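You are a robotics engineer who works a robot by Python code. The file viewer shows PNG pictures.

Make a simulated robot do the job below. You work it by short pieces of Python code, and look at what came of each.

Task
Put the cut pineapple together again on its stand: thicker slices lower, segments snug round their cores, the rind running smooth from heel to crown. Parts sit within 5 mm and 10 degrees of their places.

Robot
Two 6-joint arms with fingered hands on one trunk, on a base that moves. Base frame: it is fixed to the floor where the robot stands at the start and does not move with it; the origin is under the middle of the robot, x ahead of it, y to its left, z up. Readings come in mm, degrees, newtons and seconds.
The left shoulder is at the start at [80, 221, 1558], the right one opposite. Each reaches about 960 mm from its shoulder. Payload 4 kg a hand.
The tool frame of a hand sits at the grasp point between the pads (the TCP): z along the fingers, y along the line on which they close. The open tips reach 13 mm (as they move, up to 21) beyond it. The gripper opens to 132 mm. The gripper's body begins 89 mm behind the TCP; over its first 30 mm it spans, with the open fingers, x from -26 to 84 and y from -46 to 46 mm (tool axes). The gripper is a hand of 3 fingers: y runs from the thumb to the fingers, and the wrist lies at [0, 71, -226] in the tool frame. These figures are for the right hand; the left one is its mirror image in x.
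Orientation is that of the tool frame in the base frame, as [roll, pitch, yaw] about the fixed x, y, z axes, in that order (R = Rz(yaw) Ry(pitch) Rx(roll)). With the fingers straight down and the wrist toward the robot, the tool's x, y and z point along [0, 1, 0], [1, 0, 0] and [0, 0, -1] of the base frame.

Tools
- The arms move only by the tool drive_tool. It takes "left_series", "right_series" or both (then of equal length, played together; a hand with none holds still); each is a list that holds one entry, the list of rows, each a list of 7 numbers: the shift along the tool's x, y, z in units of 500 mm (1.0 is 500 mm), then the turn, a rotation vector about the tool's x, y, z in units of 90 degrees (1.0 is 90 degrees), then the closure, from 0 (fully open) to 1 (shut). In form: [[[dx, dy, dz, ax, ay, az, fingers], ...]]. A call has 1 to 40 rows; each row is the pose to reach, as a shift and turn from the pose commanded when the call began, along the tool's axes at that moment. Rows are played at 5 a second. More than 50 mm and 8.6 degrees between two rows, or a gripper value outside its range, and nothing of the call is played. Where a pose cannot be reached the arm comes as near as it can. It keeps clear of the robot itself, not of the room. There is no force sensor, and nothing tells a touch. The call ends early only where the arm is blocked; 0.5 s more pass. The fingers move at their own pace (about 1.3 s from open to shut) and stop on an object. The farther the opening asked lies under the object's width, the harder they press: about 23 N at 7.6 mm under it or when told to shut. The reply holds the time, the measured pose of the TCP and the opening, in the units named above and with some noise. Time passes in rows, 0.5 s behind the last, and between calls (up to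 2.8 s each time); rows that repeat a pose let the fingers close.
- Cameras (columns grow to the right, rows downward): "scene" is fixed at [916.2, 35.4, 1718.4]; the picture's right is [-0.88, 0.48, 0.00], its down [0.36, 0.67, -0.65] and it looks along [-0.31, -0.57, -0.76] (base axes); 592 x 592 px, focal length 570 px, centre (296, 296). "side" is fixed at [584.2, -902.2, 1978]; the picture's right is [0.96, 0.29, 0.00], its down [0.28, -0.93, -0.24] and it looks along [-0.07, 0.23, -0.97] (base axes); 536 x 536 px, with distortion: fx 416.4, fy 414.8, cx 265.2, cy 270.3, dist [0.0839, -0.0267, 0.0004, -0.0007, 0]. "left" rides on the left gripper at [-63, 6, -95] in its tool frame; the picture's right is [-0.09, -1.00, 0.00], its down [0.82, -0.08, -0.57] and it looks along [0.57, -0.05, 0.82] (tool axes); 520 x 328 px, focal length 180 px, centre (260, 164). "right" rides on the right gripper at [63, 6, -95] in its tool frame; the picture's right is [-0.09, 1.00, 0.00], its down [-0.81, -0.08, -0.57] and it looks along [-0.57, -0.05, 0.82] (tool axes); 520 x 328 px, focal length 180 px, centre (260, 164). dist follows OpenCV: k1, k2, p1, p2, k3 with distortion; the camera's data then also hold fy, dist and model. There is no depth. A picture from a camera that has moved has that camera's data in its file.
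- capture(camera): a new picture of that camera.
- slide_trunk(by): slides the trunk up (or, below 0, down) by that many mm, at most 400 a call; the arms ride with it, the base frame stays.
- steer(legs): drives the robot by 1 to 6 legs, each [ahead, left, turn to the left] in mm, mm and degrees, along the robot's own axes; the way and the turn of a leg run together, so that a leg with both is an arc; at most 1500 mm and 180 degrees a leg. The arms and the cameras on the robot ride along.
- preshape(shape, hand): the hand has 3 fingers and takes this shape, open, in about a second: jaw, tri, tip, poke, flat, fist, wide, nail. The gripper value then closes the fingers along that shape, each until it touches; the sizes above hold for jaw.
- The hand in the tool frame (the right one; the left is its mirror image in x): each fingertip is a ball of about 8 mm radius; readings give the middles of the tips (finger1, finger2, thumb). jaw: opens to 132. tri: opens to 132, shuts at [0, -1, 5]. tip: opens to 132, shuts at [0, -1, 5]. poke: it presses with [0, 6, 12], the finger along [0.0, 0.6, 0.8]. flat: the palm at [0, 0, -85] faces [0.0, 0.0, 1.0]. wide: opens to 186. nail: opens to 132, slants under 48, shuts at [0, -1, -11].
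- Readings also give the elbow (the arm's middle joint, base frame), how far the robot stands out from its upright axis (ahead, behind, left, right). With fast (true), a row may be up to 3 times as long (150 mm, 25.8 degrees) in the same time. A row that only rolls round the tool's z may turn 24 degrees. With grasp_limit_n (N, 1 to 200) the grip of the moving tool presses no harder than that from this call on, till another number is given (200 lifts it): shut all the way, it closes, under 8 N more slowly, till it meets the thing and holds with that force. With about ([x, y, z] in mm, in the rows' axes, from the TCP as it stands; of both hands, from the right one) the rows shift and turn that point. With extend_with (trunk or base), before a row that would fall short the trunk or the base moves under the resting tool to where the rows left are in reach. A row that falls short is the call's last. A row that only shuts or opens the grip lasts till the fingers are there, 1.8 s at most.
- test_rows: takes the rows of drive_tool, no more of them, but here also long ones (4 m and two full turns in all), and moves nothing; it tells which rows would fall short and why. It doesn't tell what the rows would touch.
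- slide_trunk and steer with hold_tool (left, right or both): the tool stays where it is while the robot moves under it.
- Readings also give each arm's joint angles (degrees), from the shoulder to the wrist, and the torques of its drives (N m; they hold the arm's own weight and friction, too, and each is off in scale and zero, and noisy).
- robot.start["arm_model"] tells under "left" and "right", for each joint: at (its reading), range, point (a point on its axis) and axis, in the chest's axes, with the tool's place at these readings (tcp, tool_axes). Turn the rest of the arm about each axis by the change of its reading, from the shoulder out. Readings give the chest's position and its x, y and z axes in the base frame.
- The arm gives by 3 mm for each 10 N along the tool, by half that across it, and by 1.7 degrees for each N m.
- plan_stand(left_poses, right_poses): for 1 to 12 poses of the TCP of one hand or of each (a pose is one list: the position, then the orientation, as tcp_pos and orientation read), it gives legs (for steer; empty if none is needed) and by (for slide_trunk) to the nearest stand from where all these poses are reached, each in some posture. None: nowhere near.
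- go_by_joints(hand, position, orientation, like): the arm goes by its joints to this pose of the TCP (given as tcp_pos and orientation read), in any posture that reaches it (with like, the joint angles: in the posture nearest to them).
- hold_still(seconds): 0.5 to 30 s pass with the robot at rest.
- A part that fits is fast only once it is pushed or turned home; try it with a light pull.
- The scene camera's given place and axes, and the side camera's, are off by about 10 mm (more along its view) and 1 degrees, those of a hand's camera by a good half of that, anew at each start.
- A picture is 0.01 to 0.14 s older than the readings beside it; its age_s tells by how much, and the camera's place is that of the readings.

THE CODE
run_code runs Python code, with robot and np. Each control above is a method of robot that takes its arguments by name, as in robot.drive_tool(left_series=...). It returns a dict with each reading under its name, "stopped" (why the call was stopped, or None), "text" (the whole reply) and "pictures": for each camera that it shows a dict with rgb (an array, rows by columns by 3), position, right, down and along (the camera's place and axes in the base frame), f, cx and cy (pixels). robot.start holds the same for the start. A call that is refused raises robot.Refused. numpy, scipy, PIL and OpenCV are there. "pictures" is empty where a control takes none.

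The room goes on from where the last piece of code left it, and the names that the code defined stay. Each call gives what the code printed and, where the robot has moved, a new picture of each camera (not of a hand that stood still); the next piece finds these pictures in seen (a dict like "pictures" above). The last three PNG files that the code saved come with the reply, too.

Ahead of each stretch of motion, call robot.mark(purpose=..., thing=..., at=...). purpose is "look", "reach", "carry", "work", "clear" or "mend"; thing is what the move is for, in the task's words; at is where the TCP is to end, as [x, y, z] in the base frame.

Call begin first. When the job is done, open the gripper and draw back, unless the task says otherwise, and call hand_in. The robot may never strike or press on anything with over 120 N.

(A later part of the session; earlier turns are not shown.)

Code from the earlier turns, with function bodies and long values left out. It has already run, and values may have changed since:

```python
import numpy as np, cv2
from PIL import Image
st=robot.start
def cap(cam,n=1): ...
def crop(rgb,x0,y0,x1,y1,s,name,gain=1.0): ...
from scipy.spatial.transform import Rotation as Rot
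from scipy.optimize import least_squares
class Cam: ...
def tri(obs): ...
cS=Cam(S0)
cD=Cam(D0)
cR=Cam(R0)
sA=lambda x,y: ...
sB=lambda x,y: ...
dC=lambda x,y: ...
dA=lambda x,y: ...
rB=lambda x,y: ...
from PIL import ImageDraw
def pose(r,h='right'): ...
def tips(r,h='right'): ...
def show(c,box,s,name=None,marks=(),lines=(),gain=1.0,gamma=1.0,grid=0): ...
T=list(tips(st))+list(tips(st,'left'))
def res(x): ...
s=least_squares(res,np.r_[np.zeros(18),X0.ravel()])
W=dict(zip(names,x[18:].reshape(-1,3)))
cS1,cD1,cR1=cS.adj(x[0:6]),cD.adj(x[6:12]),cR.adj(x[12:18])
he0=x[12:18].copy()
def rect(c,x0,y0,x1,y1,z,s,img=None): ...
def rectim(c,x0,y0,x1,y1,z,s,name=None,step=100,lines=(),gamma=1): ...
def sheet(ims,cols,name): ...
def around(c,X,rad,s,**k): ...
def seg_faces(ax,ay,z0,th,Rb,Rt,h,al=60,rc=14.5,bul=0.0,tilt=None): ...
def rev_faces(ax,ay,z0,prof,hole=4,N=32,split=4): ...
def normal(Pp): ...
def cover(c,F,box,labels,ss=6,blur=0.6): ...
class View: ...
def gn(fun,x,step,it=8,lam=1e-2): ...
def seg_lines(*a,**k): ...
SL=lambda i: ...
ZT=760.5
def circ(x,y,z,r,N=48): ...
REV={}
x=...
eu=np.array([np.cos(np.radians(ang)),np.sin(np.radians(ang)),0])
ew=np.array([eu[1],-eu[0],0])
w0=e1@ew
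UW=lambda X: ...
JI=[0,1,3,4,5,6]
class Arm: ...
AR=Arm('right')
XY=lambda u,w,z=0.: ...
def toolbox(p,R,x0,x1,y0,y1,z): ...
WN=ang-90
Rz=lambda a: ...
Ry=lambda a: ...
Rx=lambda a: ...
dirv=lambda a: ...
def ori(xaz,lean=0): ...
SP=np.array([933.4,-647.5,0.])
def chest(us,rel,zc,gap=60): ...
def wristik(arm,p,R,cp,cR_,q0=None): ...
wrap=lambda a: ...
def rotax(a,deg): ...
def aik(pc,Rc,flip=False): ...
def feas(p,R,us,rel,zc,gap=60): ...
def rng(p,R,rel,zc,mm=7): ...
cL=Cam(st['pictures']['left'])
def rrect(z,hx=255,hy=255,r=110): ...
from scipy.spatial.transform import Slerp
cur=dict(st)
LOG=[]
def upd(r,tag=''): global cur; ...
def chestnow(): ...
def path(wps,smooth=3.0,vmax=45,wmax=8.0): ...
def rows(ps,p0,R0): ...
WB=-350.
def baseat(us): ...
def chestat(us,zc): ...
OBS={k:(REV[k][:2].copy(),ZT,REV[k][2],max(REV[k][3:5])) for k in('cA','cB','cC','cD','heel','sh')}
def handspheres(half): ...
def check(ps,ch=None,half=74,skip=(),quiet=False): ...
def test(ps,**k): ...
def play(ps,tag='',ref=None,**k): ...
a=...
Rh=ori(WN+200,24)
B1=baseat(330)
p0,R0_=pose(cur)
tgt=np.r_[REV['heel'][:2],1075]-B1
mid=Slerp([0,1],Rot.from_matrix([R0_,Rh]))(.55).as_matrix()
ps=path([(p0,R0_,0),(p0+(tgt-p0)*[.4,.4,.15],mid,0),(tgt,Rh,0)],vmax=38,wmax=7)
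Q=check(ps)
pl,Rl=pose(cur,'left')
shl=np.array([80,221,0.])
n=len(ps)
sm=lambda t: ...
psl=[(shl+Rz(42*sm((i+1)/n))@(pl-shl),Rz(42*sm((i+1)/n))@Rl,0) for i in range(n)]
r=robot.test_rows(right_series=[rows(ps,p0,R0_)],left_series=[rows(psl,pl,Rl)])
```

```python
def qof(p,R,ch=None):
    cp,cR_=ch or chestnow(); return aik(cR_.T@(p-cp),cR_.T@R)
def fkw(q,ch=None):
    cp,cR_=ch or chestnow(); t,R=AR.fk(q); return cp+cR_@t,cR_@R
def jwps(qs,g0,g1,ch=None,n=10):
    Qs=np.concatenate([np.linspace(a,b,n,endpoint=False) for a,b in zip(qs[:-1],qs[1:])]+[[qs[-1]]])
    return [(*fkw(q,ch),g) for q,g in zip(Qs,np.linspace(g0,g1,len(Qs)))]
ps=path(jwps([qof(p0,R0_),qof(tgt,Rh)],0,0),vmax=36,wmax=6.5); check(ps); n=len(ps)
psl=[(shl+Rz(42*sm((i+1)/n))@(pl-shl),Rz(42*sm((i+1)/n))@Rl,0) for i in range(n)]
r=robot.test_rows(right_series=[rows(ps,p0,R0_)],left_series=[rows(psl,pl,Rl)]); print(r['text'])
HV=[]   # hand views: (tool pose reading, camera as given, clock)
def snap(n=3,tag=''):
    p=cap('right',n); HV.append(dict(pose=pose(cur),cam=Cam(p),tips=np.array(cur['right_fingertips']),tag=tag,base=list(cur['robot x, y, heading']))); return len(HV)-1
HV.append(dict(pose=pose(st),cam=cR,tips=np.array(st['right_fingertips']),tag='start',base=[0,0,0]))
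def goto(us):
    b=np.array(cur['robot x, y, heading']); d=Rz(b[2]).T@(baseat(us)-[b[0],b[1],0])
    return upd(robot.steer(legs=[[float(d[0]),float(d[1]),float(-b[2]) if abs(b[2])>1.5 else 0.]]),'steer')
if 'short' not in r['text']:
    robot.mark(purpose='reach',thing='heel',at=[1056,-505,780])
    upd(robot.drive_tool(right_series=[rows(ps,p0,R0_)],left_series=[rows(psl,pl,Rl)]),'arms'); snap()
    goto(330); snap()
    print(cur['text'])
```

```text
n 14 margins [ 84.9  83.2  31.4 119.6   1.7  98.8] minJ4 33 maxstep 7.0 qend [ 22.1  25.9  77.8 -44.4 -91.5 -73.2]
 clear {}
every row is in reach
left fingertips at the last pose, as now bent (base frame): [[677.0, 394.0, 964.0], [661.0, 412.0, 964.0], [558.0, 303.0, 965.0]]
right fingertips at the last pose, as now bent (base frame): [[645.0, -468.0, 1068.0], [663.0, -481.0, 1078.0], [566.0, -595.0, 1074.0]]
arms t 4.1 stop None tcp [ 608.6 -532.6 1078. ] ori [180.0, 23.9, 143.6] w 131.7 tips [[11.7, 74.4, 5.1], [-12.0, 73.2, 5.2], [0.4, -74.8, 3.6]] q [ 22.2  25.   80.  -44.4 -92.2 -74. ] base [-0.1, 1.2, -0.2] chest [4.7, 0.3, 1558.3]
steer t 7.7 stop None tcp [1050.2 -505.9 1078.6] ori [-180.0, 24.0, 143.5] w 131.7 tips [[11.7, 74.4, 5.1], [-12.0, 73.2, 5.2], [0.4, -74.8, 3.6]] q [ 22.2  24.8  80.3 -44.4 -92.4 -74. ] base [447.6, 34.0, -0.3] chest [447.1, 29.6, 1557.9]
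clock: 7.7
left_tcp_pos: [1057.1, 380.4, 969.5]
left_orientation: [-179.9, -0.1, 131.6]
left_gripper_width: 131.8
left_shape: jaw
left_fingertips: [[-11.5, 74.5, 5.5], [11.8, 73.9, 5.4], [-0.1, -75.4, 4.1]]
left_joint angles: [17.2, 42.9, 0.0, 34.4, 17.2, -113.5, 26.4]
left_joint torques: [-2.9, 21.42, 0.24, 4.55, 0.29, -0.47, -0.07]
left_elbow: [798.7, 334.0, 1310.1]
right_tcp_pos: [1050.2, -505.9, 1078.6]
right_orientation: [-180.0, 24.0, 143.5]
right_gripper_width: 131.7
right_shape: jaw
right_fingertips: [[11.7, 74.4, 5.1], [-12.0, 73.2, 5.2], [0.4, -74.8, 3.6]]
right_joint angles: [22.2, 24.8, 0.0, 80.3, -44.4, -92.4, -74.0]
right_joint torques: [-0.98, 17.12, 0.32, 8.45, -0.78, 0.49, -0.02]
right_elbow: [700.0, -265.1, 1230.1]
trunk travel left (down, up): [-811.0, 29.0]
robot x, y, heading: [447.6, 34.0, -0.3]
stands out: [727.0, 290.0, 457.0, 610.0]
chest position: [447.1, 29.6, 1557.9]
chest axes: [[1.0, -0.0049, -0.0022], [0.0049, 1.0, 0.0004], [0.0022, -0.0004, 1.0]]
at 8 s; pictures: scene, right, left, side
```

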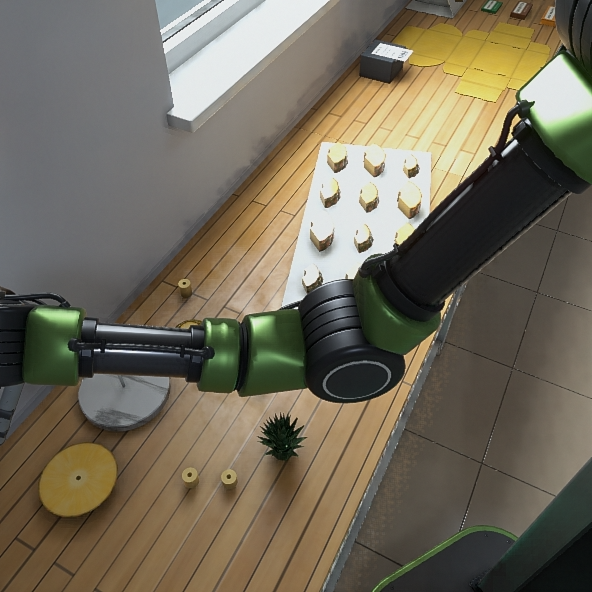

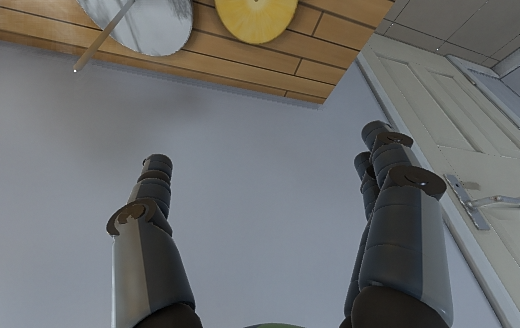

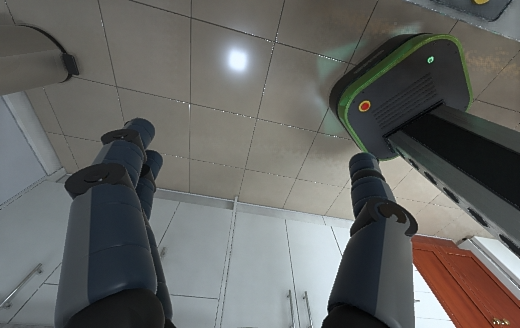

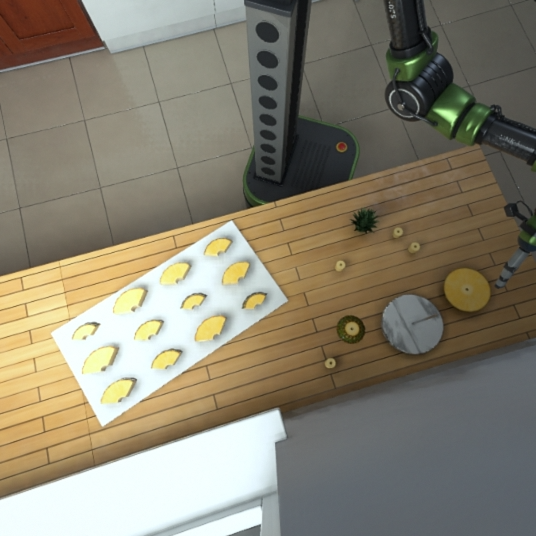

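```python
cLn=Cam(seen['left']); print('bin foot',cLn.onz(np.array([72,66.]),0),UW(cLn.onz(np.array([72,66.]),0)))
upd(robot.preshape(shape='wide',hand='right'),'wide')
upd(robot.slide_trunk(by=-205),'trunk'); snap()
for h in HV:
    p,R=h['pose']; c=h['cam']; print(h['tag'],R.T@(c.pos-p),Rot.from_matrix(R.T@c.R).as_rotvec(degrees=True)*10, c.pos)
print(cur['chest axes'],cur['left_tcp_pos'])
```

```text
bin foot [1689.2 1136.9    0. ] [2036.2 -579.2]
wide t 8.6 stop None tcp [1050.9 -506.  1077. ] ori [179.9, 23.9, 143.4] w 182.1 tips [[12.5, 100.2, -11.6], [-12.1, 101.5, -11.7], [0.8, -100.7, -12.8]] q [ 22.1  24.9  80.1 -44.4 -92.3 -74. ] base [447.6, 34.0, -0.3] chest [449.1, 29.0, 1558.5]
trunk t 11.6 stop None tcp [1049.8 -505.6  874.7] ori [180.0, 24.0, 143.4] w 182.0 tips [[12.5, 100.2, -11.6], [-12.1, 101.5, -11.7], [0.8, -100.7, -12.8]] q [ 22.1  24.9  80.  -44.4 -92.2 -73.8] base [447.7, 34.0, -0.3] chest [448.6, 29.9, 1354.1]
start [ 62.8   4.8 -95.1] [-263.6 -291.1  919.4] [ 606.5 -159.7 1036.3]
 [ 62.4   5.4 -93.2] [-264.8 -289.6  920.5] [ 535.5 -472.  1137.9]
 [ 64.1   3.7 -93.9] [-264.4 -291.2  921.7] [ 974.6 -445.4 1138.3]
 [ 63.5   4.7 -93.3] [-263.5 -290.9  920.3] [ 975.6 -444.6  934.1]
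[[1.0, -0.0049, -0.0031], [0.0049, 1.0, 0.0001], [0.0031, -0.0001, 1.0]] [1057.5, 381.4, 764.8]
at 12 s; pictures: scene, right, left, side
```

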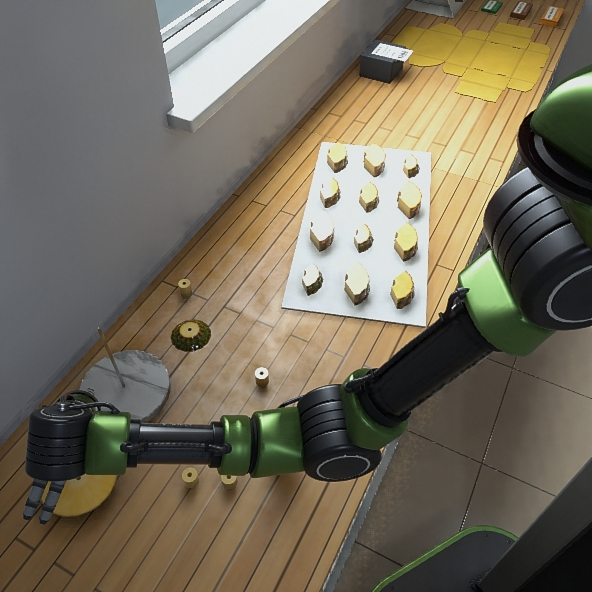

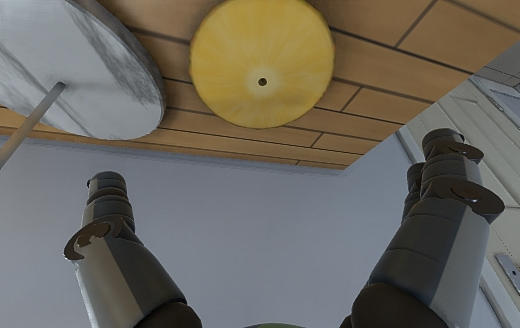

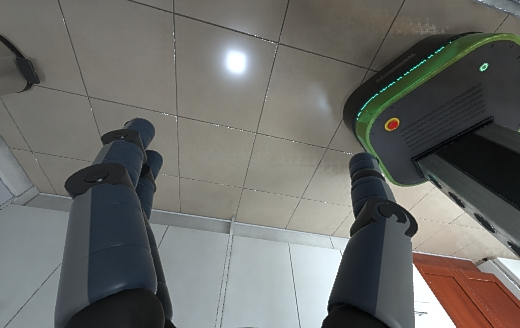

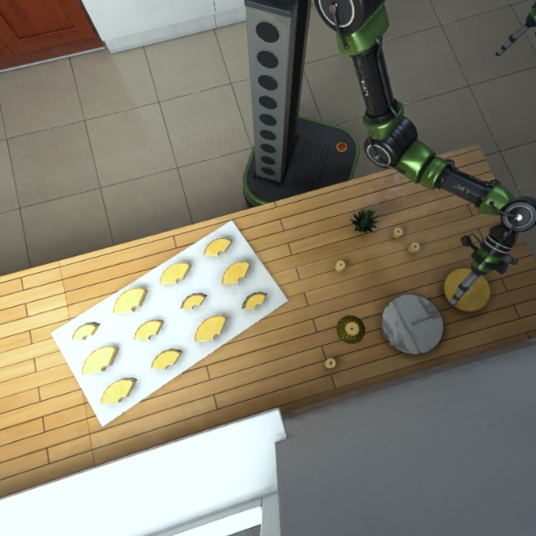

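```python
he=he0.copy()
def hc(i): return HV[i]['cam'].adj(he)
mk_=[W[k] for k in('heel','sh','cA','cB','cC','cD','spb','spt','b1','b2')]
Ls=[circ(*REV['heel'][:3],64.5),circ(*SP[:2],779.6,85)]
show(hc(1),(0,0,520,200),3,'a.png',marks=mk_,lines=Ls,grid=20,gamma=.7)
show(hc(2),(40,0,420,120),4,'b.png',marks=mk_,lines=Ls,grid=20,gamma=.7)
show(hc(3),(0,0,520,230),3,'c.png',marks=mk_,lines=Ls,grid=20,gamma=.7)
```

```text
at 12 s; pictures: a.png, b.png, c.png
```

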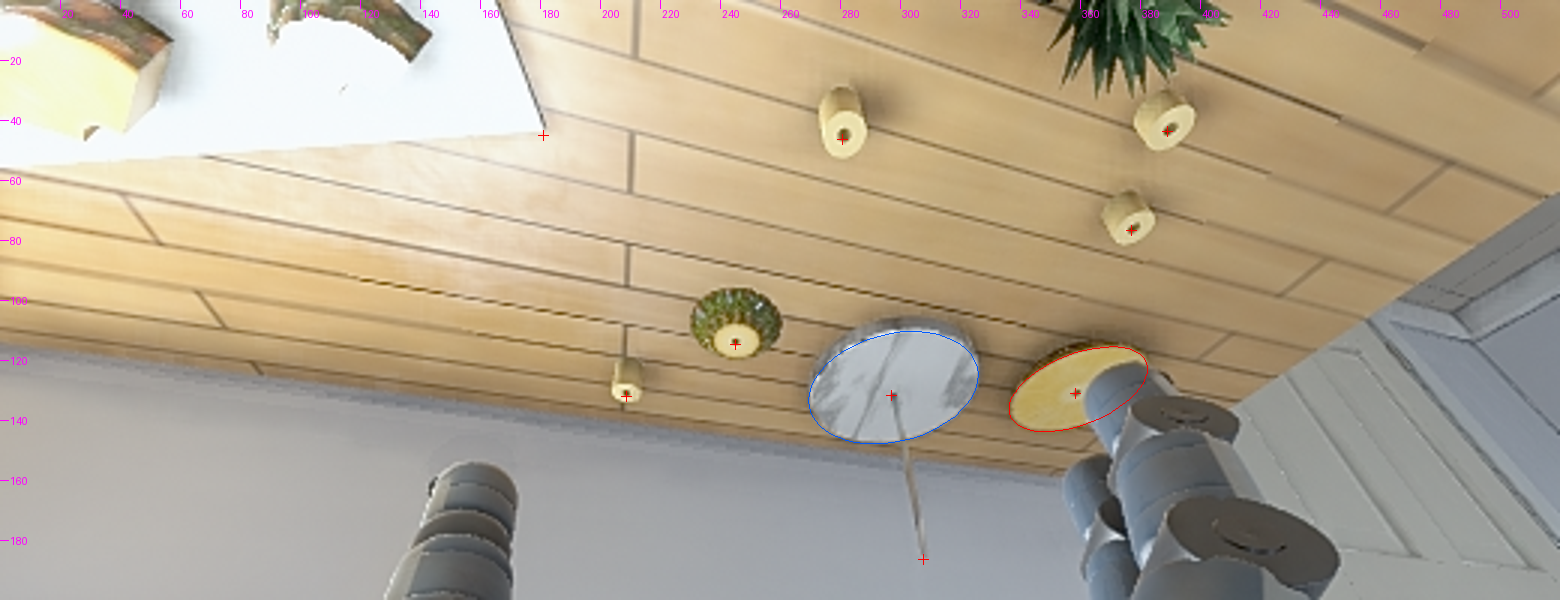

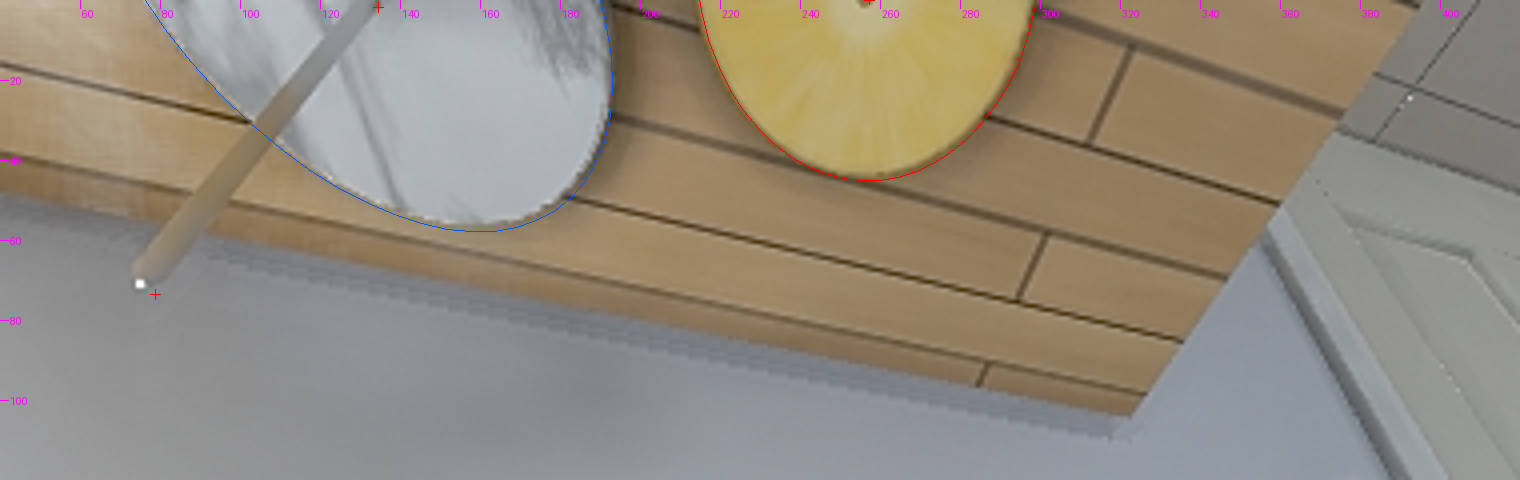

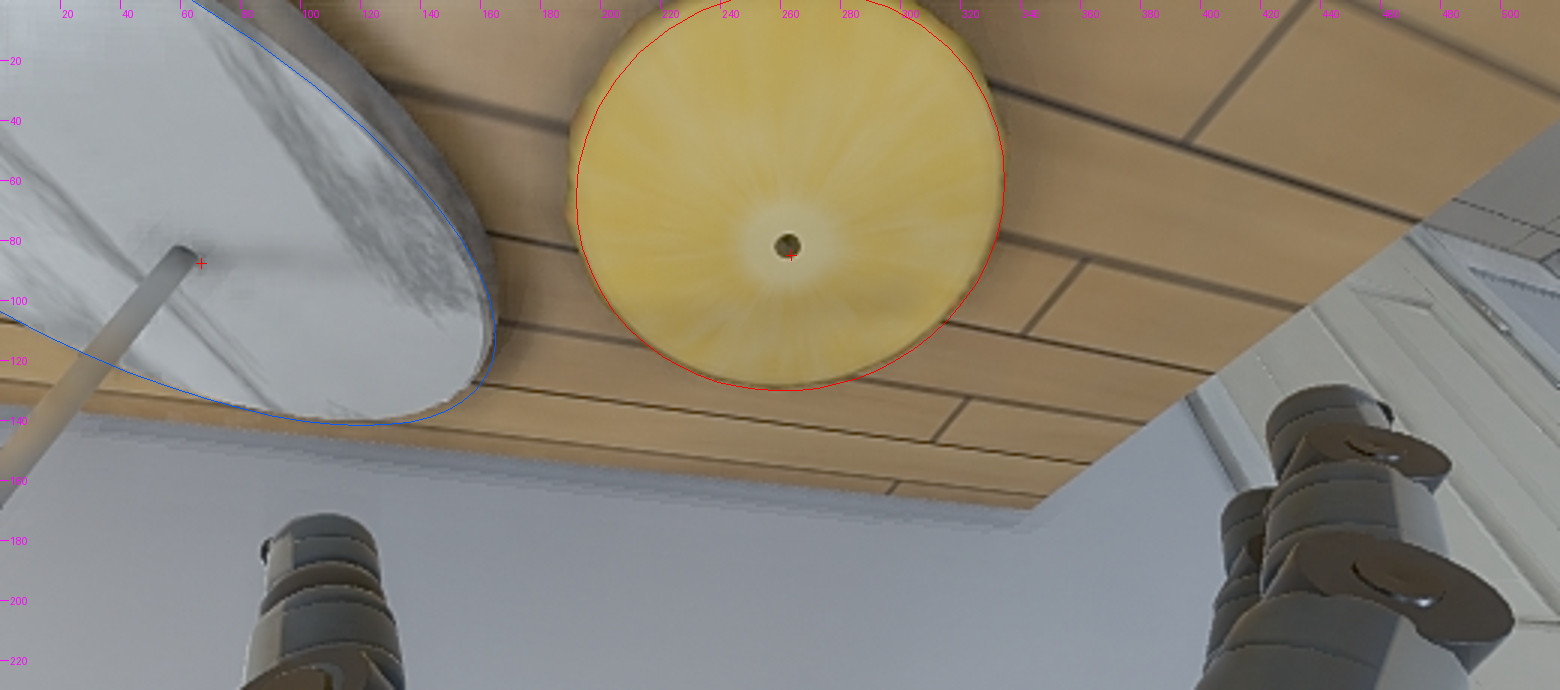

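```python
def rectuw(c,u0,w0_,u1,w1,z,s,img=None):
    us=u0+(np.arange(int(round((u1-u0)*s)))+.5)/s; ws=w0_+(np.arange(int(round((w1-w0_)*s)))+.5)/s
    U,Wg=np.meshgrid(us,ws); X=U[...,None]*eu+(Wg[...,None]+w0)*ew+[0,0,z]
    uv=(c.proj(X)-.5).astype(np.float32); im=(c.img if img is None else img).astype(np.float32)
    ok=(uv[...,0]>1)&(uv[...,1]>1)&(uv[...,0]<im.shape[1]-2)&(uv[...,1]<im.shape[0]-2)&(((X-c.pos)@c.R[:,2])>10)
    return cv2.remap(im,uv[...,0],uv[...,1],cv2.INTER_CUBIC),ok
def uwim(c,u0,w0_,u1,w1,z,s,name=None,step=50,lines=(),gamma=1):
    a,ok=rectuw(c,u0,w0_,u1,w1,z,s); a=np.clip(a,0,255)*ok[...,None]
    im=Image.fromarray((255*(a/255)**gamma).astype(np.uint8)); d=ImageDraw.Draw(im)
    if step:
        for U in range(int(np.ceil(u0/step))*step,int(u1),step): d.text(((U-u0)*s,2),str(U),fill=(255,0,255)); d.line([((U-u0)*s,0),((U-u0)*s,5)],fill=(255,0,255))
        for U in range(int(np.ceil(w0_/step))*step,int(w1),step): d.text((2,(U-w0_)*s),str(U),fill=(255,0,255)); d.line([(0,(U-w0_)*s),(5,(U-w0_)*s)],fill=(255,0,255))
    for L in lines: d.line([tuple((UW(q)-[u0,w0_])*s) for q in L],fill=(255,0,0))
    if name: im.save(name)
    return im
uwim(cD1,-650,-20,850,630,ZT,1,'a.png',gamma=.7); uwim(cS1,-650,-20,850,630,ZT,1,'b.png',gamma=.7)
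```

```text
at 12 s; pictures: a.png, b.png
```

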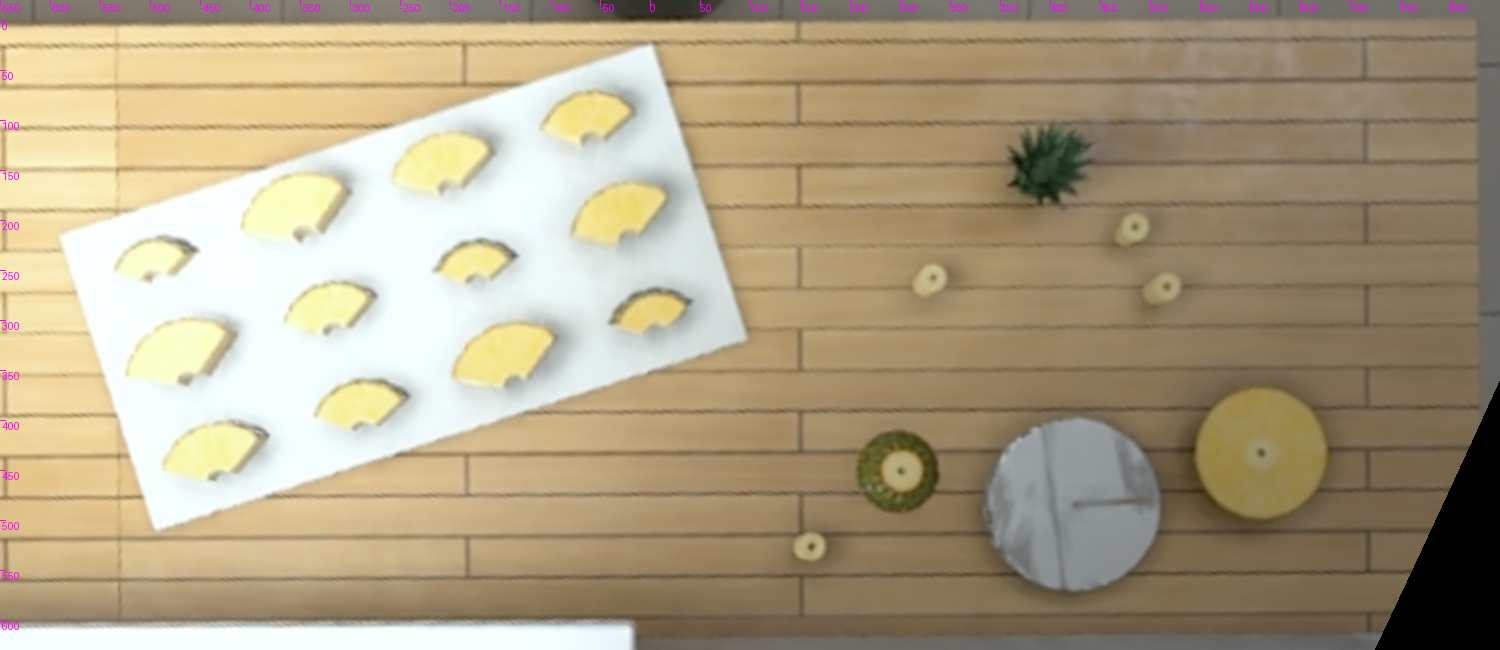

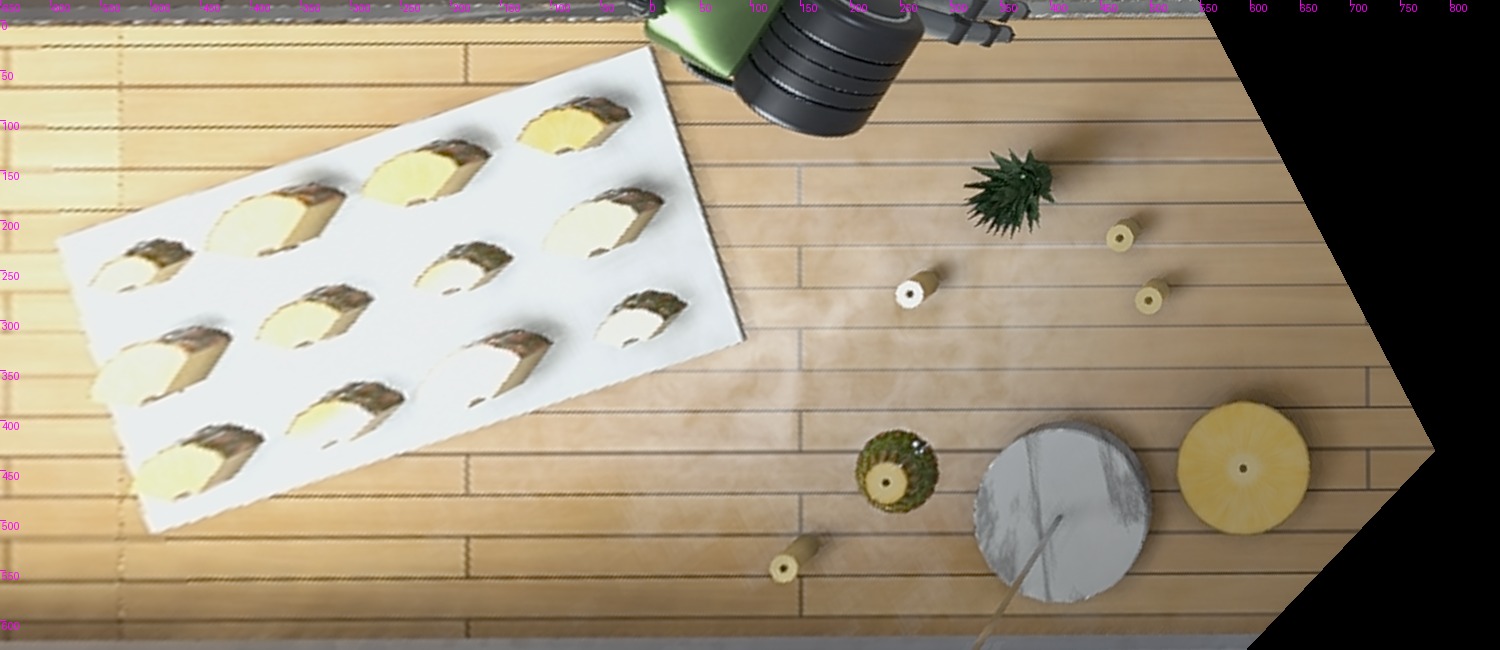

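```python
from scipy.ndimage import map_coordinates, gaussian_filter1d
def samp(c,X,ch=None):
    uv=c.proj(X)-.5; im=c.img.astype(np.float32)
    return np.stack([map_coordinates(im[...,k],[uv[...,1],uv[...,0]],order=1,mode='nearest') for k in range(3)],-1)
def inview(c,X,m=3):
    uv=c.proj(X); H,Wd=c.img.shape[:2]; return (((X-c.pos)@c.R[:,2])>20)&(uv[...,0]>m)&(uv[...,1]>m)&(uv[...,0]<Wd-m)&(uv[...,1]<H-m)
def occl(c,X,obs):
    "is X hidden by (or near) a listed upright cylinder"
    for xy,z0,z1,r in obs:
        for z in np.linspace(z0,z1,6):
            if c.pos[2]>z and np.linalg.norm((X+(c.pos-X)*(z-X[2])/(c.pos[2]-X[2]))[:2]-xy)<r+12: return True
    return False
bc=np.array([W[k][:2] for k in('b1','b2','b3','b4')],np.float32)
def wood(col): return col[0]>col[2]*1.18 and col[0]>col[1]*1.05 and col[0]>50
def grid_obs(c,obs,zt,maxmm=5.0):
    out=[]
    items=[('w',k,u,19+41.0*k-(u-150)*0.0055) for k in range(15) for u in np.arange(-620,810,30) if min(abs(u+184),abs(u-150),abs(u-717),abs(u+532))>22]
    items+=[('u',j,u0+(k-7)*0.22,19+41*(k+.5)) for j,(u0,ks) in enumerate(((-184,(0,10,12)),(150,(1,3,5,7,9,11,13)),(717,(0,2,4,6,8,10,12)))) for k in ks]
    for kind,k,u,w in items:
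        X=XY(u,w,zt); a,b=(ew,eu) if kind=='w' else (eu,ew)
        if not inview(c,X,6) or cv2.pointPolygonTest(bc,(float(X[0]),float(X[1])),True)>-45 or occl(c,X,obs): continue
        q=c.proj(np.array([X,X+a,X+b])); tb=(q[2]-q[0])/np.linalg.norm(q[2]-q[0]); da=q[1]-q[0]; mmpp=1/abs(da[0]*tb[1]-da[1]*tb[0])
        if mmpp>maxmm: continue
        ts=np.arange(-14,14.1,.5); G=X+ts[:,None,None]*a+np.linspace(-12,12,13)[None,:,None]*b
        if not inview(c,G,1).all(): continue
        I=samp(c,G); pr=I.mean(1)
        if not(wood(I[0,0]) and wood(I[0,-1]) and wood(I[-1,0]) and wood(I[-1,-1])): continue
        g=pr.sum(1); i=12+g[12:-12].argmin(); n=int(min(12,2*(2.5+1.3*mmpp))); seg=g[i-n:i+n+1]
        # step between the two planks is taken out
        base=np.interp(np.arange(2*n+1),[n-mmpp*2,n+mmpp*2],[seg[0],seg[-1]]); d=1-seg/base
        if d.max()<.06: continue
        wt=np.maximum(d-.35*d.max(),0); t=(wt*ts[i-n:i+n+1]).sum()/wt.sum()
        out.append((kind=='w',k,*c.proj(X+a*t),mmpp))
    return np.array(out,float).reshape(-1,5)
def hole_obs(c,X,r=3.7,srch=5):
    if not inview(c,X,5): return None
    g=np.arange(-11,11.1,.4); G=X+np.stack([*np.meshgrid(g,g),np.zeros((len(g),len(g)))],-1); I=samp(c,G)[...,:2].sum(-1)
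    gx,gy=np.meshgrid(g,g); Is=cv2.GaussianBlur(I,(0,0),4); j=np.where(np.hypot(gx,gy)<srch,Is,1e9).argmin(); x,y=gx.flat[j],gy.flat[j]
    for it in range(4):
        rr=np.hypot(gx-x,gy-y); bg=np.median(I[(rr>6.5)&(rr<8.5)]); lo=np.percentile(I[rr<3],70)
        if bg-lo<.12*bg: return None
        wt=np.clip(((bg-I)/(bg-lo)-.2)/.6,0,1)*(rr<7); x,y=(wt*gx).sum()/wt.sum(),(wt*gy).sum()/wt.sum()
    return c.proj(X+[x,y,0])
def spike_obs(c,xy,zs,rad=2.9):
    out=[]
    for z in zs:
        X=np.r_[xy,z]
        if not inview(c,X,8): continue
        n=np.cross(X-c.pos,[0,0,1]); n/=np.linalg.norm(n); ts=np.arange(-12,12.01,.2)
        I=samp(c,X+ts[:,None,None]*n+np.array([0,0,1])*np.linspace(-4,4,7)[None,:,None]).mean(1)
        gr=np.linalg.norm(gaussian_filter1d(I,1.5,axis=0,order=1),axis=1); k=int(round(rad/.2)); sc=np.sqrt(gr[:-2*k]*gr[2*k:]); i=sc.argmax()
        if sc[i]<.5: continue
        e=[]
        for j in(i,i+2*k):
            sl=slice(max(j-7,0),j+8); wt=np.maximum(gr[sl]-.5*gr[sl].max(),0); e.append((wt*ts[sl]).sum()/wt.sum())
        out.append((*c.proj(X+n*np.mean(e)),e[1]-e[0]))
    return np.array(out).reshape(-1,3)
HK=['heel','sh','cA','cB','cC','cD']
OB={}
def observe(key,c,holes=HK,spike=None,obs=None):
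    o=dict(grid=grid_obs(c,list(OBS.values()) if obs is None else obs,ZT),holes={k:h for k in holes for h in[hole_obs(c,W[k])] if h is not None},spike=spike_obs(c,SP[:2],spike) if spike is not None else np.zeros((0,3)))
    OB[key]=o; print(key,len(o['grid']),{k:np.round(v-c.proj(W[k]),1) for k,v in o['holes'].items()},len(o['spike']),np.median(o['spike'][:,2]) if len(o['spike']) else '')
zs=np.arange(795,950,12)
observe('S',cS1,spike=zs); observe('D',cD1,spike=None)
observe(0,hc(0),['heel','sh','cA','cB']); observe(1,hc(1),spike=zs); observe(2,hc(2),[],zs); observe(3,hc(3),['heel'],zs)
TIPO=[('S',T[1],(363.6,473.2),1),('S',T[0],(372.4,487.2),1),('S',T[3],(468,577.6),1),('D',T[2],(321,130.6),1),('D',T[1],(372.6,147.5),1),(0,T[2],(159.3,165.7),2),(0,T[0],(375,133.3),2),(0,T[1],(365,162.7),2)]
CAL=dict(S=x[0:6] if False else s.x[0:6].copy(),D=s.x[6:12].copy(),he=he0.copy())
def bundle(sp=.3,sr=.04,verbose=True):
    global he,ZT,SP,cS1,cD1
    hv=[k for k in OB if not isinstance(k,str)]
    x0=np.r_[CAL['S'],CAL['D'],CAL['he'],ZT,SP[:2],CAL.get('g',np.r_[-.31,19+41.*np.arange(15),-184,150,717]),np.concatenate([W[k] for k in HK]),np.zeros(6*len(hv))]
    def unpack(x):
        cs={'S':cS.adj(x[:6]),'D':cD.adj(x[6:12])}
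        for j,k in enumerate(hv): cs[k]=HV[k]['cam'].adj(x[58+6*j:64+6*j]).adj(x[12:18])
        return cs
    def f(x,rep=False):
        cs=unpack(x); zt=x[18]; sxy=x[19:21]; g=x[21:40]; Hh=dict(zip(HK,x[40:58].reshape(-1,3)))
        r=[x[0:6]/[7,7,12,.8,.8,.8],x[6:12]/[7,7,12,.8,.8,.8],x[12:18]/[4,4,7,.5,.5,.5],(x[58:].reshape(-1,6)/([sp]*3+[sr]*3)).ravel(),np.diff(g[1:16],2)/1.,(g[16:]-[-184,150,717])/20]
        a=np.radians(g[0])
        for k,o in OB.items():
            c=cs[k]; G=o['grid']; rr=[np.zeros(0)]*3
            if len(G):
                X=c.onz(G[:,2:4],zt); u=X@eu-150; w=X@ew-w0-300; u2=u*np.cos(a)+w*np.sin(a)+150; w2=w*np.cos(a)-u*np.sin(a)+300; ki=G[:,1].astype(int)
                e=np.where(G[:,0]>0,w2-g[1:16][ki],u2-g[16:][np.minimum(ki,2)]); sg=np.hypot(.15*G[:,4],.25)
                rr[0]=e/sg/np.where(G[:,0]>0,max(1,(len(G)/40)**.5),1)
            if o['holes']: rr[1]=np.concatenate([(c.proj(Hh[h])-uv)/.2 for h,uv in o['holes'].items()])
            if len(o['spike']):
                d=c.ray(o['spike'][:,:2]); n=np.c_[d[:,1],-d[:,0]]; n/=np.linalg.norm(n,axis=1,keepdims=True); rr[2]=n@(sxy-c.pos[:2])/.5
            if rep: print(k,[round(float(np.sqrt(np.mean(q**2))),2) if len(q) else None for q in rr],'spike mean %.2f'%(rr[2].mean()*.5) if len(rr[2]) else '')
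            r+=rr
        for k,X,uv,sg in TIPO: r.append((cs[k].proj(X)-uv)/sg)
        if rep: print('tips',np.concatenate(r[-len(TIPO):]))
        return np.concatenate(r)
    so=least_squares(f,x0,loss='soft_l1',f_scale=1.5,x_scale='jac'); xx=so.x
    CAL.update(S=xx[:6],D=xx[6:12],he=xx[12:18],g=xx[21:40]); he=xx[12:18]; ZT=xx[18]; SP=np.r_[xx[19:21],0]
    for k,v in zip(HK,xx[40:58].reshape(-1,3)): W[k]=v
    cS1=cS.adj(xx[:6]); cD1=cD.adj(xx[6:12]); sd=np.sqrt(np.diag(np.linalg.inv(so.jac.T@so.jac)))
    if verbose:
        f(xx,True)
    with np.printoptions(precision=2):
        print('cost',so.cost,'he',he,'+-',sd[12:18],'ZT %.2f +- %.2f'%(ZT,sd[18]),'spike',SP,sd[19:21])
        if verbose: print('S',xx[:6],'D',xx[6:12]); print({k:W[k] for k in HK}); print(xx[58:].reshape(-1,6))
bundle()
```

```text
S 275 {'heel': array([ 0.1, -0.1]), 'sh': array([0.1, 0.2]), 'cA': array([0.1, 0.2]), 'cB': array([0.3, 0.1]), 'cC': array([0.2, 0.1]), 'cD': array([0. , 0.2])} 13 5.755318008455218
D 341 {'heel': array([ 0.1, -0.1]), 'sh': array([-0. ,  0.2]), 'cA': array([0. , 0.1]), 'cB': array([0.1, 0.1]), 'cC': array([0.1, 0.1]), 'cD': array([0. , 0.1])} 0 
0 70 {'heel': array([0.2, 0. ]), 'sh': array([0.1, 0.3]), 'cA': array([0. , 0.3]), 'cB': array([0.2, 0.2])} 0 
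1 158 {'heel': array([ 0.3, -0.1]), 'sh': array([ 0.1, -0.9]), 'cA': array([ 0., -1.]), 'cB': array([ 0.7, -1.6]), 'cC': array([ 0.9, -0.6]), 'cD': array([ 1. , -0.7])} 13 5.549246763016964
2 37 {} 12 5.794961419658904
3 31 {'heel': array([-1.2, -2.9])} 6 5.968429437090906
S [0.22, 0.31, 0.66] spike mean 0.05
D [0.13, 0.33, None] 
0 [0.57, 0.24, None] 
1 [0.8, 0.27, 4.07] spike mean -0.40
2 [0.16, None, 3.23] spike mean -0.42
3 [0.22, 0.27, 0.19] spike mean -0.08
tips [-0.5 -1.  -0.7 -0.3  3.2 -0.3  1.  -0.4  0.   0.4  0.6 -0.2  1.5 -0.6  0.9 -0.2]
cost 123.97336971898474 he [-2.78 -1.23 -8.07 -0.31  0.34  0.15] +- [0.57 0.71 0.82 0.05 0.06 0.05] ZT 760.33 +- 1.03 spike [ 930.24 -645.45    0.  ] [0.81 0.66]
S [-11.98  -9.86  15.58  -0.09   0.06   0.24] D [ 0.5  -2.   -6.78  0.27 -0.71 -0.05]
{'heel': array([1052.72, -504.53,  786.1 ]), 'sh': array([ 770.46, -711.38,  780.09]), 'cA': array([ 736.  , -822.66,  794.15]), 'cB': array([ 691.2 , -539.53,  790.03]), 'cC': array([ 886.73, -419.58,  786.33]), 'cD': array([ 829.81, -386.38,  782.42])}
[[-0.03 -0.03 -0.21  0.01 -0.01  0.07]
 [ 0.    0.06  0.23 -0.02 -0.01 -0.08]
 [ 0.   -0.19 -0.1   0.04  0.   -0.01]
 [ 0.01  0.15  0.07 -0.02  0.01  0.02]]
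at 12 s; pictures: none, as the robot has not moved
```

```python
for k in HK: OBS[k]=(W[k][:2].copy(),ZT,W[k][2],OBS[k][3])
OBS['stand']=(SP[:2],ZT,780,86); OBS['spike']=(SP[:2],780,962,3)
for c,uv in((hc(2),(75,71.3)),(cS1,(98.6,327.6)),(hc(1),(308,186.3))):
    d=c.ray(np.array(uv,float)); t_=((SP[:2]-c.pos[:2])@d[:2])/(d[:2]@d[:2]); print('tip',c.pos+d*t_)
d=hc(3).ray(np.array([61.,85])); print('spike foot',hc(3).pos+d*(((SP[:2]-hc(3).pos[:2])@d[:2])/(d[:2]@d[:2])))
# tool pose from the hand camera's data (less noisy than one TCP reading)
def mount():
    t=np.mean([h['pose'][1].T@(h['cam'].pos-h['pose'][0]) for h in HV],0); R=Rot.from_matrix([h['pose'][1].T@h['cam'].R for h in HV]).mean().as_matrix(); return t,R
def toolof(i=-1):
    t,R=mount(); c=HV[i]['cam']; Rt=c.R@R.T; return c.pos-Rt@t,Rt
p0,R0_=toolof(); print(p0,mount()[0])
ps=path([(p0,R0_,0),(np.r_[W['heel'][:2],835],Rh,.17,25),(np.r_[W['heel'][:2],791],Rh,.2,15)])
check(ps,half=83,skip=('heel',))
play(ps,'down',ref=(p0,R0_)); i=snap(); print(toolof()[0])
show(hc(i),(0,0,520,328),3,'a.png',lines=[circ(*W['heel'],64.5)],marks=[W['heel']]+list(toolof()[0]+HV[i]['tips']@toolof()[1].T),gamma=.7)
```

```text
tip [ 930.6 -645.5  962.7]
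tip [ 929.9 -645.5  962.9]
tip [ 929.7 -646.8  961.2]
spike foot [ 929.7 -645.4  781.4]
[1049.8 -505.6  874. ] [ 63.2   4.6 -93.9]
 n 8 margins [ 85.   91.2  62.8 119.1  23.5  99. ] minJ4 65 maxstep 3.0 qend [ 21.9  25.6  64.8 -44.9 -82.  -63.9]
 clear {'table': '13 finger r7', 'stand': '12 finger r7'}
down t 13.7 stop None tcp [1053.7 -505.2  790.8] ori [-179.9, 24.0, 143.8] w 124.2 tips [[11.7, 73.9, 4.7], [-11.8, 72.5, 4.2], [-0.3, -73.0, 3.3]] q [ 21.9  24.9  65.9 -44.9 -82.1 -64.2] base [447.6, 34.0, -0.3] chest [448.7, 29.9, 1354.1]
[1054.1 -504.8  789.9]
at 14 s; pictures: scene, right, side, a.png
```

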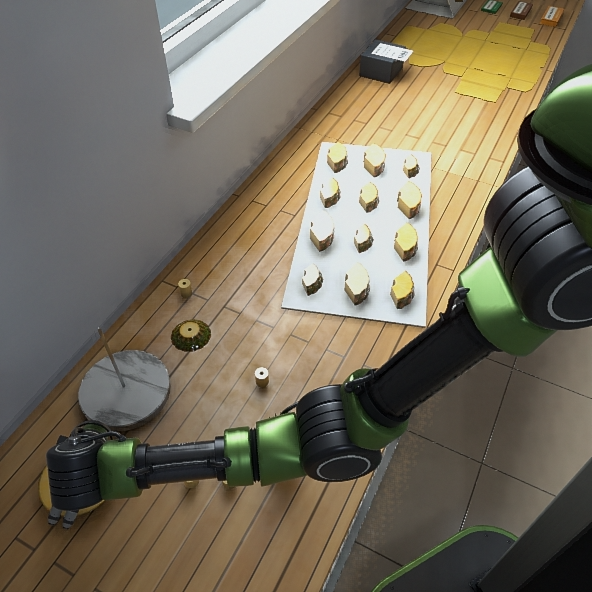

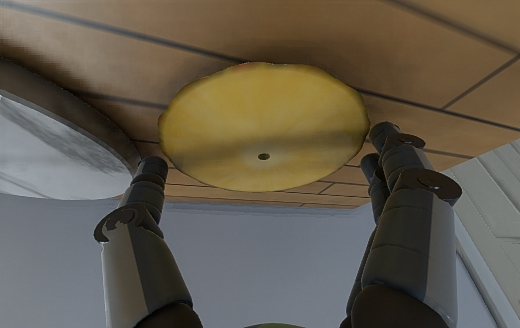

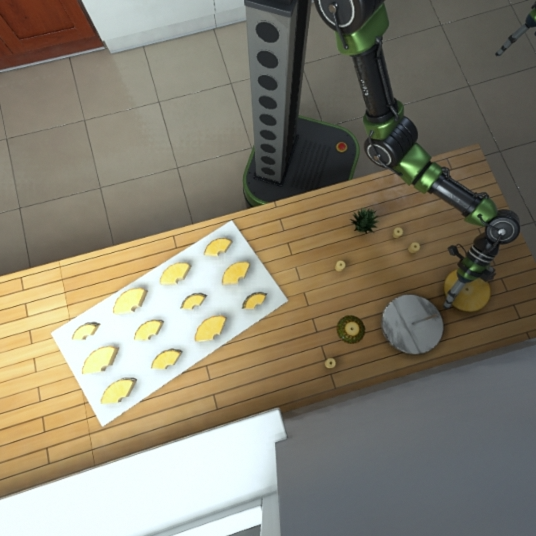

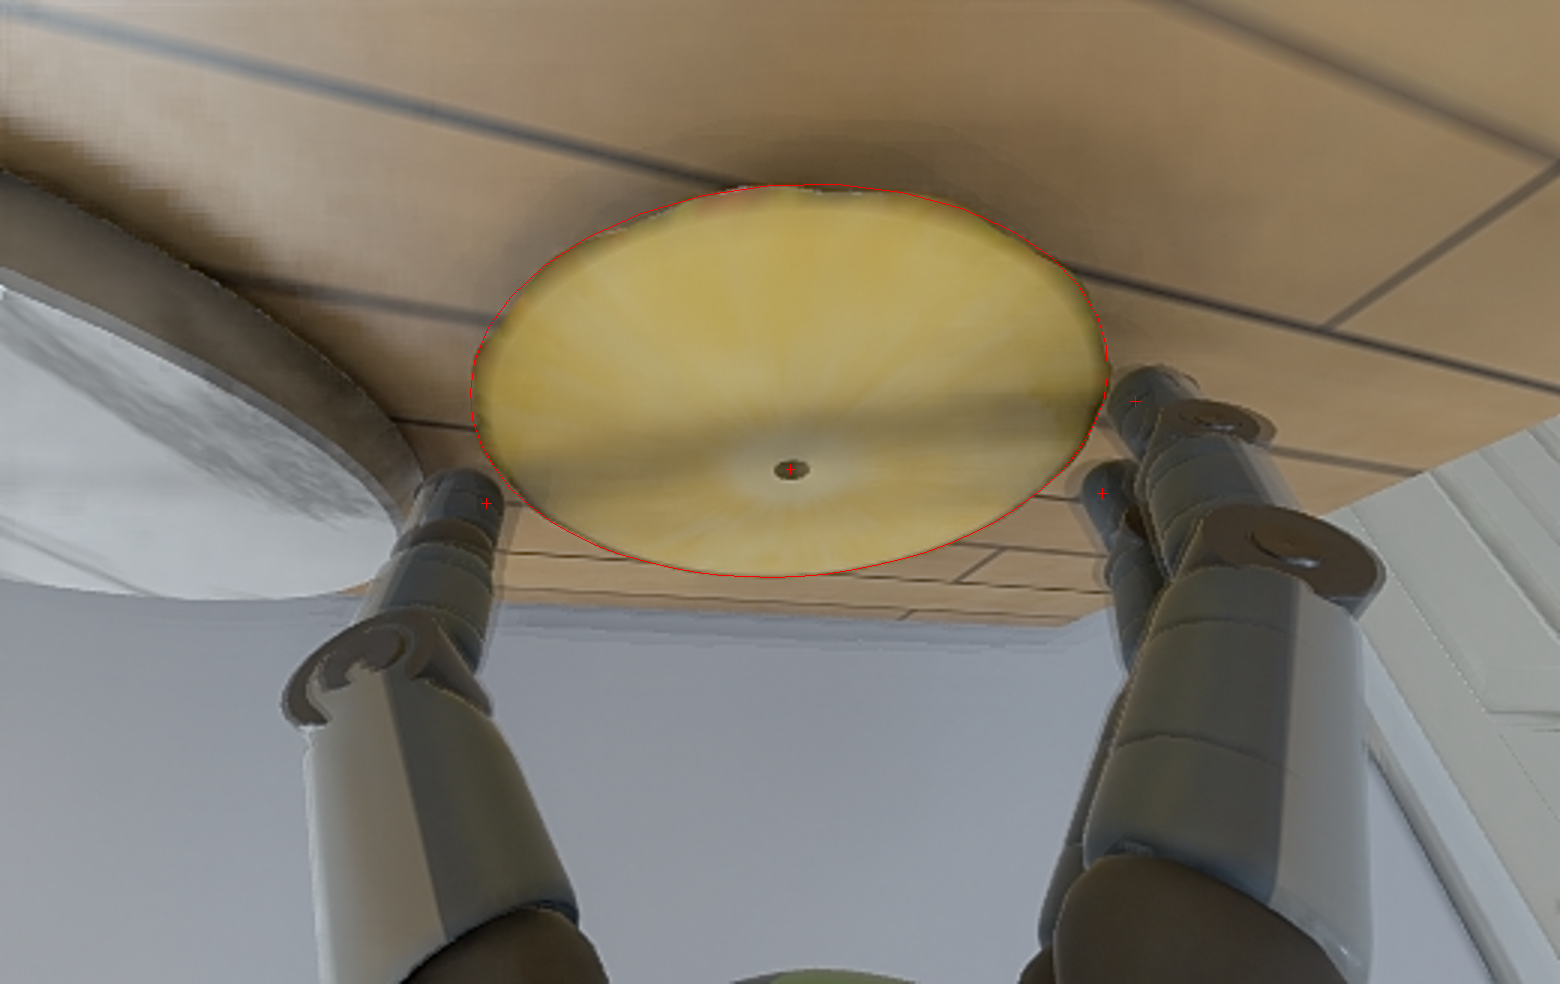

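```python
print(LOG[-1][1]['text'])
p=cap('right',2); c=Cam(p).adj(he); print(p['position'],HV[-1]['cam'].pos,p['age_s'],p['sd'])
pt,Rt=toolof()
show(c,(80,90,480,260),4,'a.png',lines=[circ(*W['heel'],64.5)],marks=[pt+Rt@[x_,y_,3] for x_ in(0,) for y_ in(-85,-80,-75)]+[pt+Rt@[12,y_,3] for y_ in(85,80,75)],gamma=.7)
```

```text
clock: 13.7
left_tcp_pos: [1058.2, 380.7, 764.8]
left_orientation: [-179.8, -0.1, 131.6]
left_gripper_width: 131.8
left_shape: jaw
left_fingertips: [[-11.5, 74.5, 5.5], [11.8, 73.9, 5.4], [-0.1, -75.4, 4.1]]
left_joint angles: [17.2, 43.3, 0.0, 33.2, 17.1, -112.8, 26.2]
left_joint torques: [-2.23, 21.14, 0.11, 4.43, 0.29, -0.49, -0.06]
left_elbow: [797.3, 333.9, 1106.7]
right_tcp_pos: [1053.7, -505.2, 790.8]
right_orientation: [-179.9, 24.0, 143.8]
right_gripper_width: 124.2
right_shape: wide
right_fingertips: [[11.7, 73.9, 4.7], [-11.8, 72.5, 4.2], [-0.3, -73.0, 3.3]]
right_joint angles: [21.9, 24.9, 0.0, 65.9, -44.9, -82.1, -64.2]
right_joint torques: [-1.04, 16.16, 0.22, 8.75, -0.69, 0.25, -0.14]
right_elbow: [703.3, -261.4, 1029.7]
right joints allow a turn about the tool's z of: [260.0, -90.0]
trunk travel left (down, up): [-606.0, 234.0]
robot x, y, heading: [447.6, 34.0, -0.3]
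stands out: [728.0, 290.0, 458.0, 607.0]
chest position: [448.7, 29.9, 1354.1]
chest axes: [[1.0, -0.0049, -0.0033], [0.0049, 1.0, 0.0001], [0.0033, -0.0001, 1.0]]
[ 979.4 -444.5  849.8] [ 979.4 -444.5  849.8] 0.043 2.6840525
at 14 s; pictures: a.png
```

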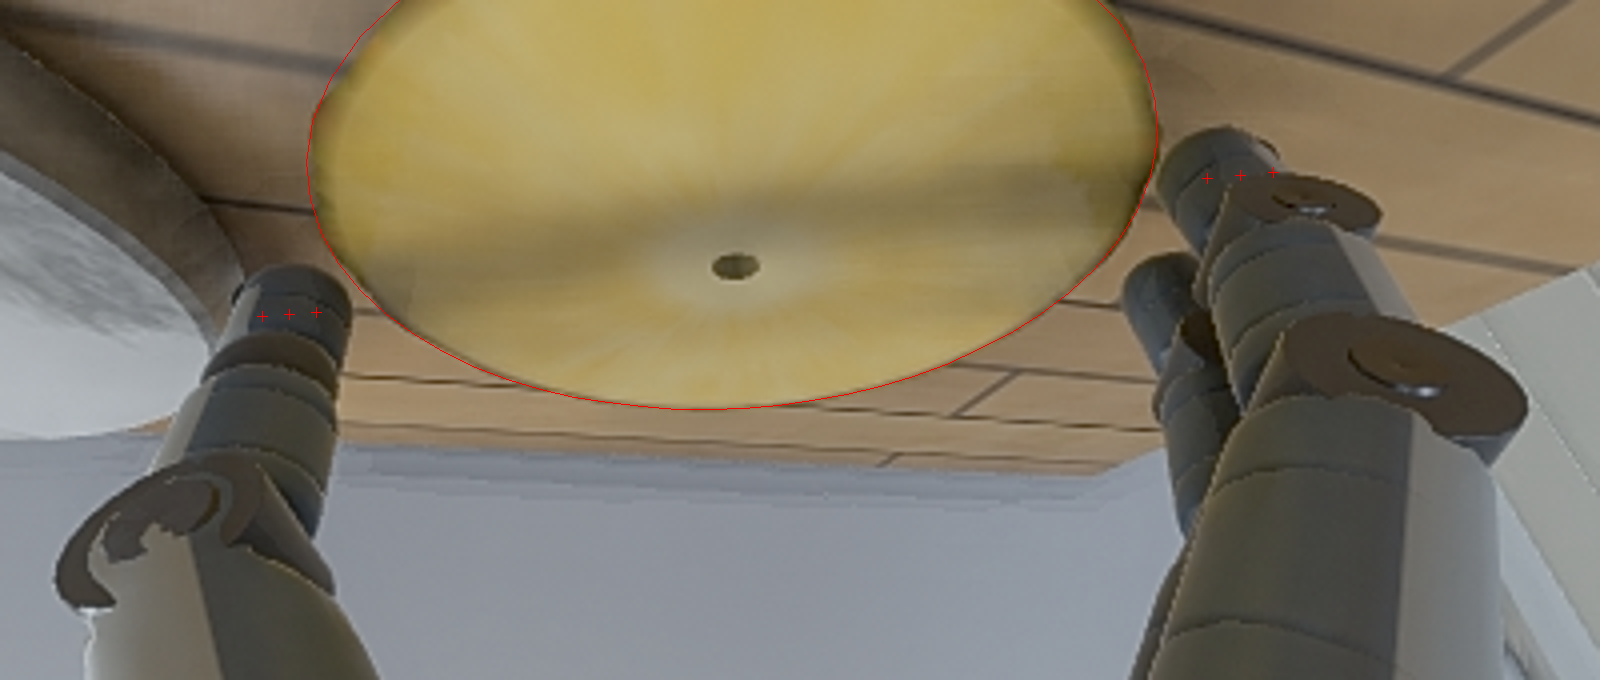

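```python
_path0=path
def path(wps,smooth=3.0,vmax=45,wmax=8.0):
    "as before, but the grip changes in one step, at the start of the leg that leads to its waypoint"
    ts=[0.]
    for a,b in zip(wps[:-1],wps[1:]):
        v=b[3] if len(b)>3 else vmax
        ts.append(ts[-1]+max(np.linalg.norm(b[0]-a[0])/v,np.degrees(Rot.from_matrix(a[1].T@b[1]).magnitude())/wmax,1e-3))
    ts=np.array(ts); n=int(np.ceil(ts[-1]+smooth)); ts*=(n-smooth)/ts[-1]
    sl=Slerp(ts,Rot.from_matrix([w[1] for w in wps])); Pp=np.array([w[0] for w in wps]); out=[]
    for i in range(1,n+1):
        tt=np.clip(i-np.linspace(0,smooth,15),0,ts[-1]); j=min(max(np.searchsorted(ts,i-smooth/2),1),len(ts)-1)
        out.append((np.array([np.interp(tt,ts,Pp[:,k]).mean() for k in range(3)]),sl(tt).mean().as_matrix(),float(wps[j][2])))
    return out
p0,R0_=toolof(); pg=np.r_[W['heel'][:2],780.5]
ps=path([(p0,R0_,.2),(pg,R0_,.2,6)],smooth=1)+[(pg,R0_,.2),(pg,R0_,1)]
play(ps,'grip',ref=(p0,R0_),grasp_limit_n=16); i=snap(); print(toolof()[0]); print([l for l in cur['text'].split('\n') if 'left' not in l][-3:])
show(hc(i),(80,50,480,260),4,'a.png',lines=[circ(*W['heel'],64.5)],marks=[W['heel']]+list(toolof()[0]+HV[i]['tips']@toolof()[1].T),gamma=.7)
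```

```text
grip t 16.1 stop None tcp [1050.1 -504.6  780.6] ori [-179.6, 23.9, 143.9] w 126.5 tips [[11.9, 66.7, 8.0], [-12.4, 68.2, 6.7], [-0.1, -69.4, 5.4]] q [ 21.9  24.9  64.4 -45.2 -81.  -63.1] base [447.6, 34.0, -0.3] chest [448.5, 30.1, 1354.2]
[1052.1 -504.9  781.3]
['stands out: [728.0, 290.0, 458.0, 605.0]', 'chest position: [448.5, 30.1, 1354.2]', 'chest axes: [[1.0, -0.005, -0.003], [0.005, 1.0, 0.0], [0.003, 0.0, 1.0]]']
at 16 s; pictures: scene, right, side, a.png
```

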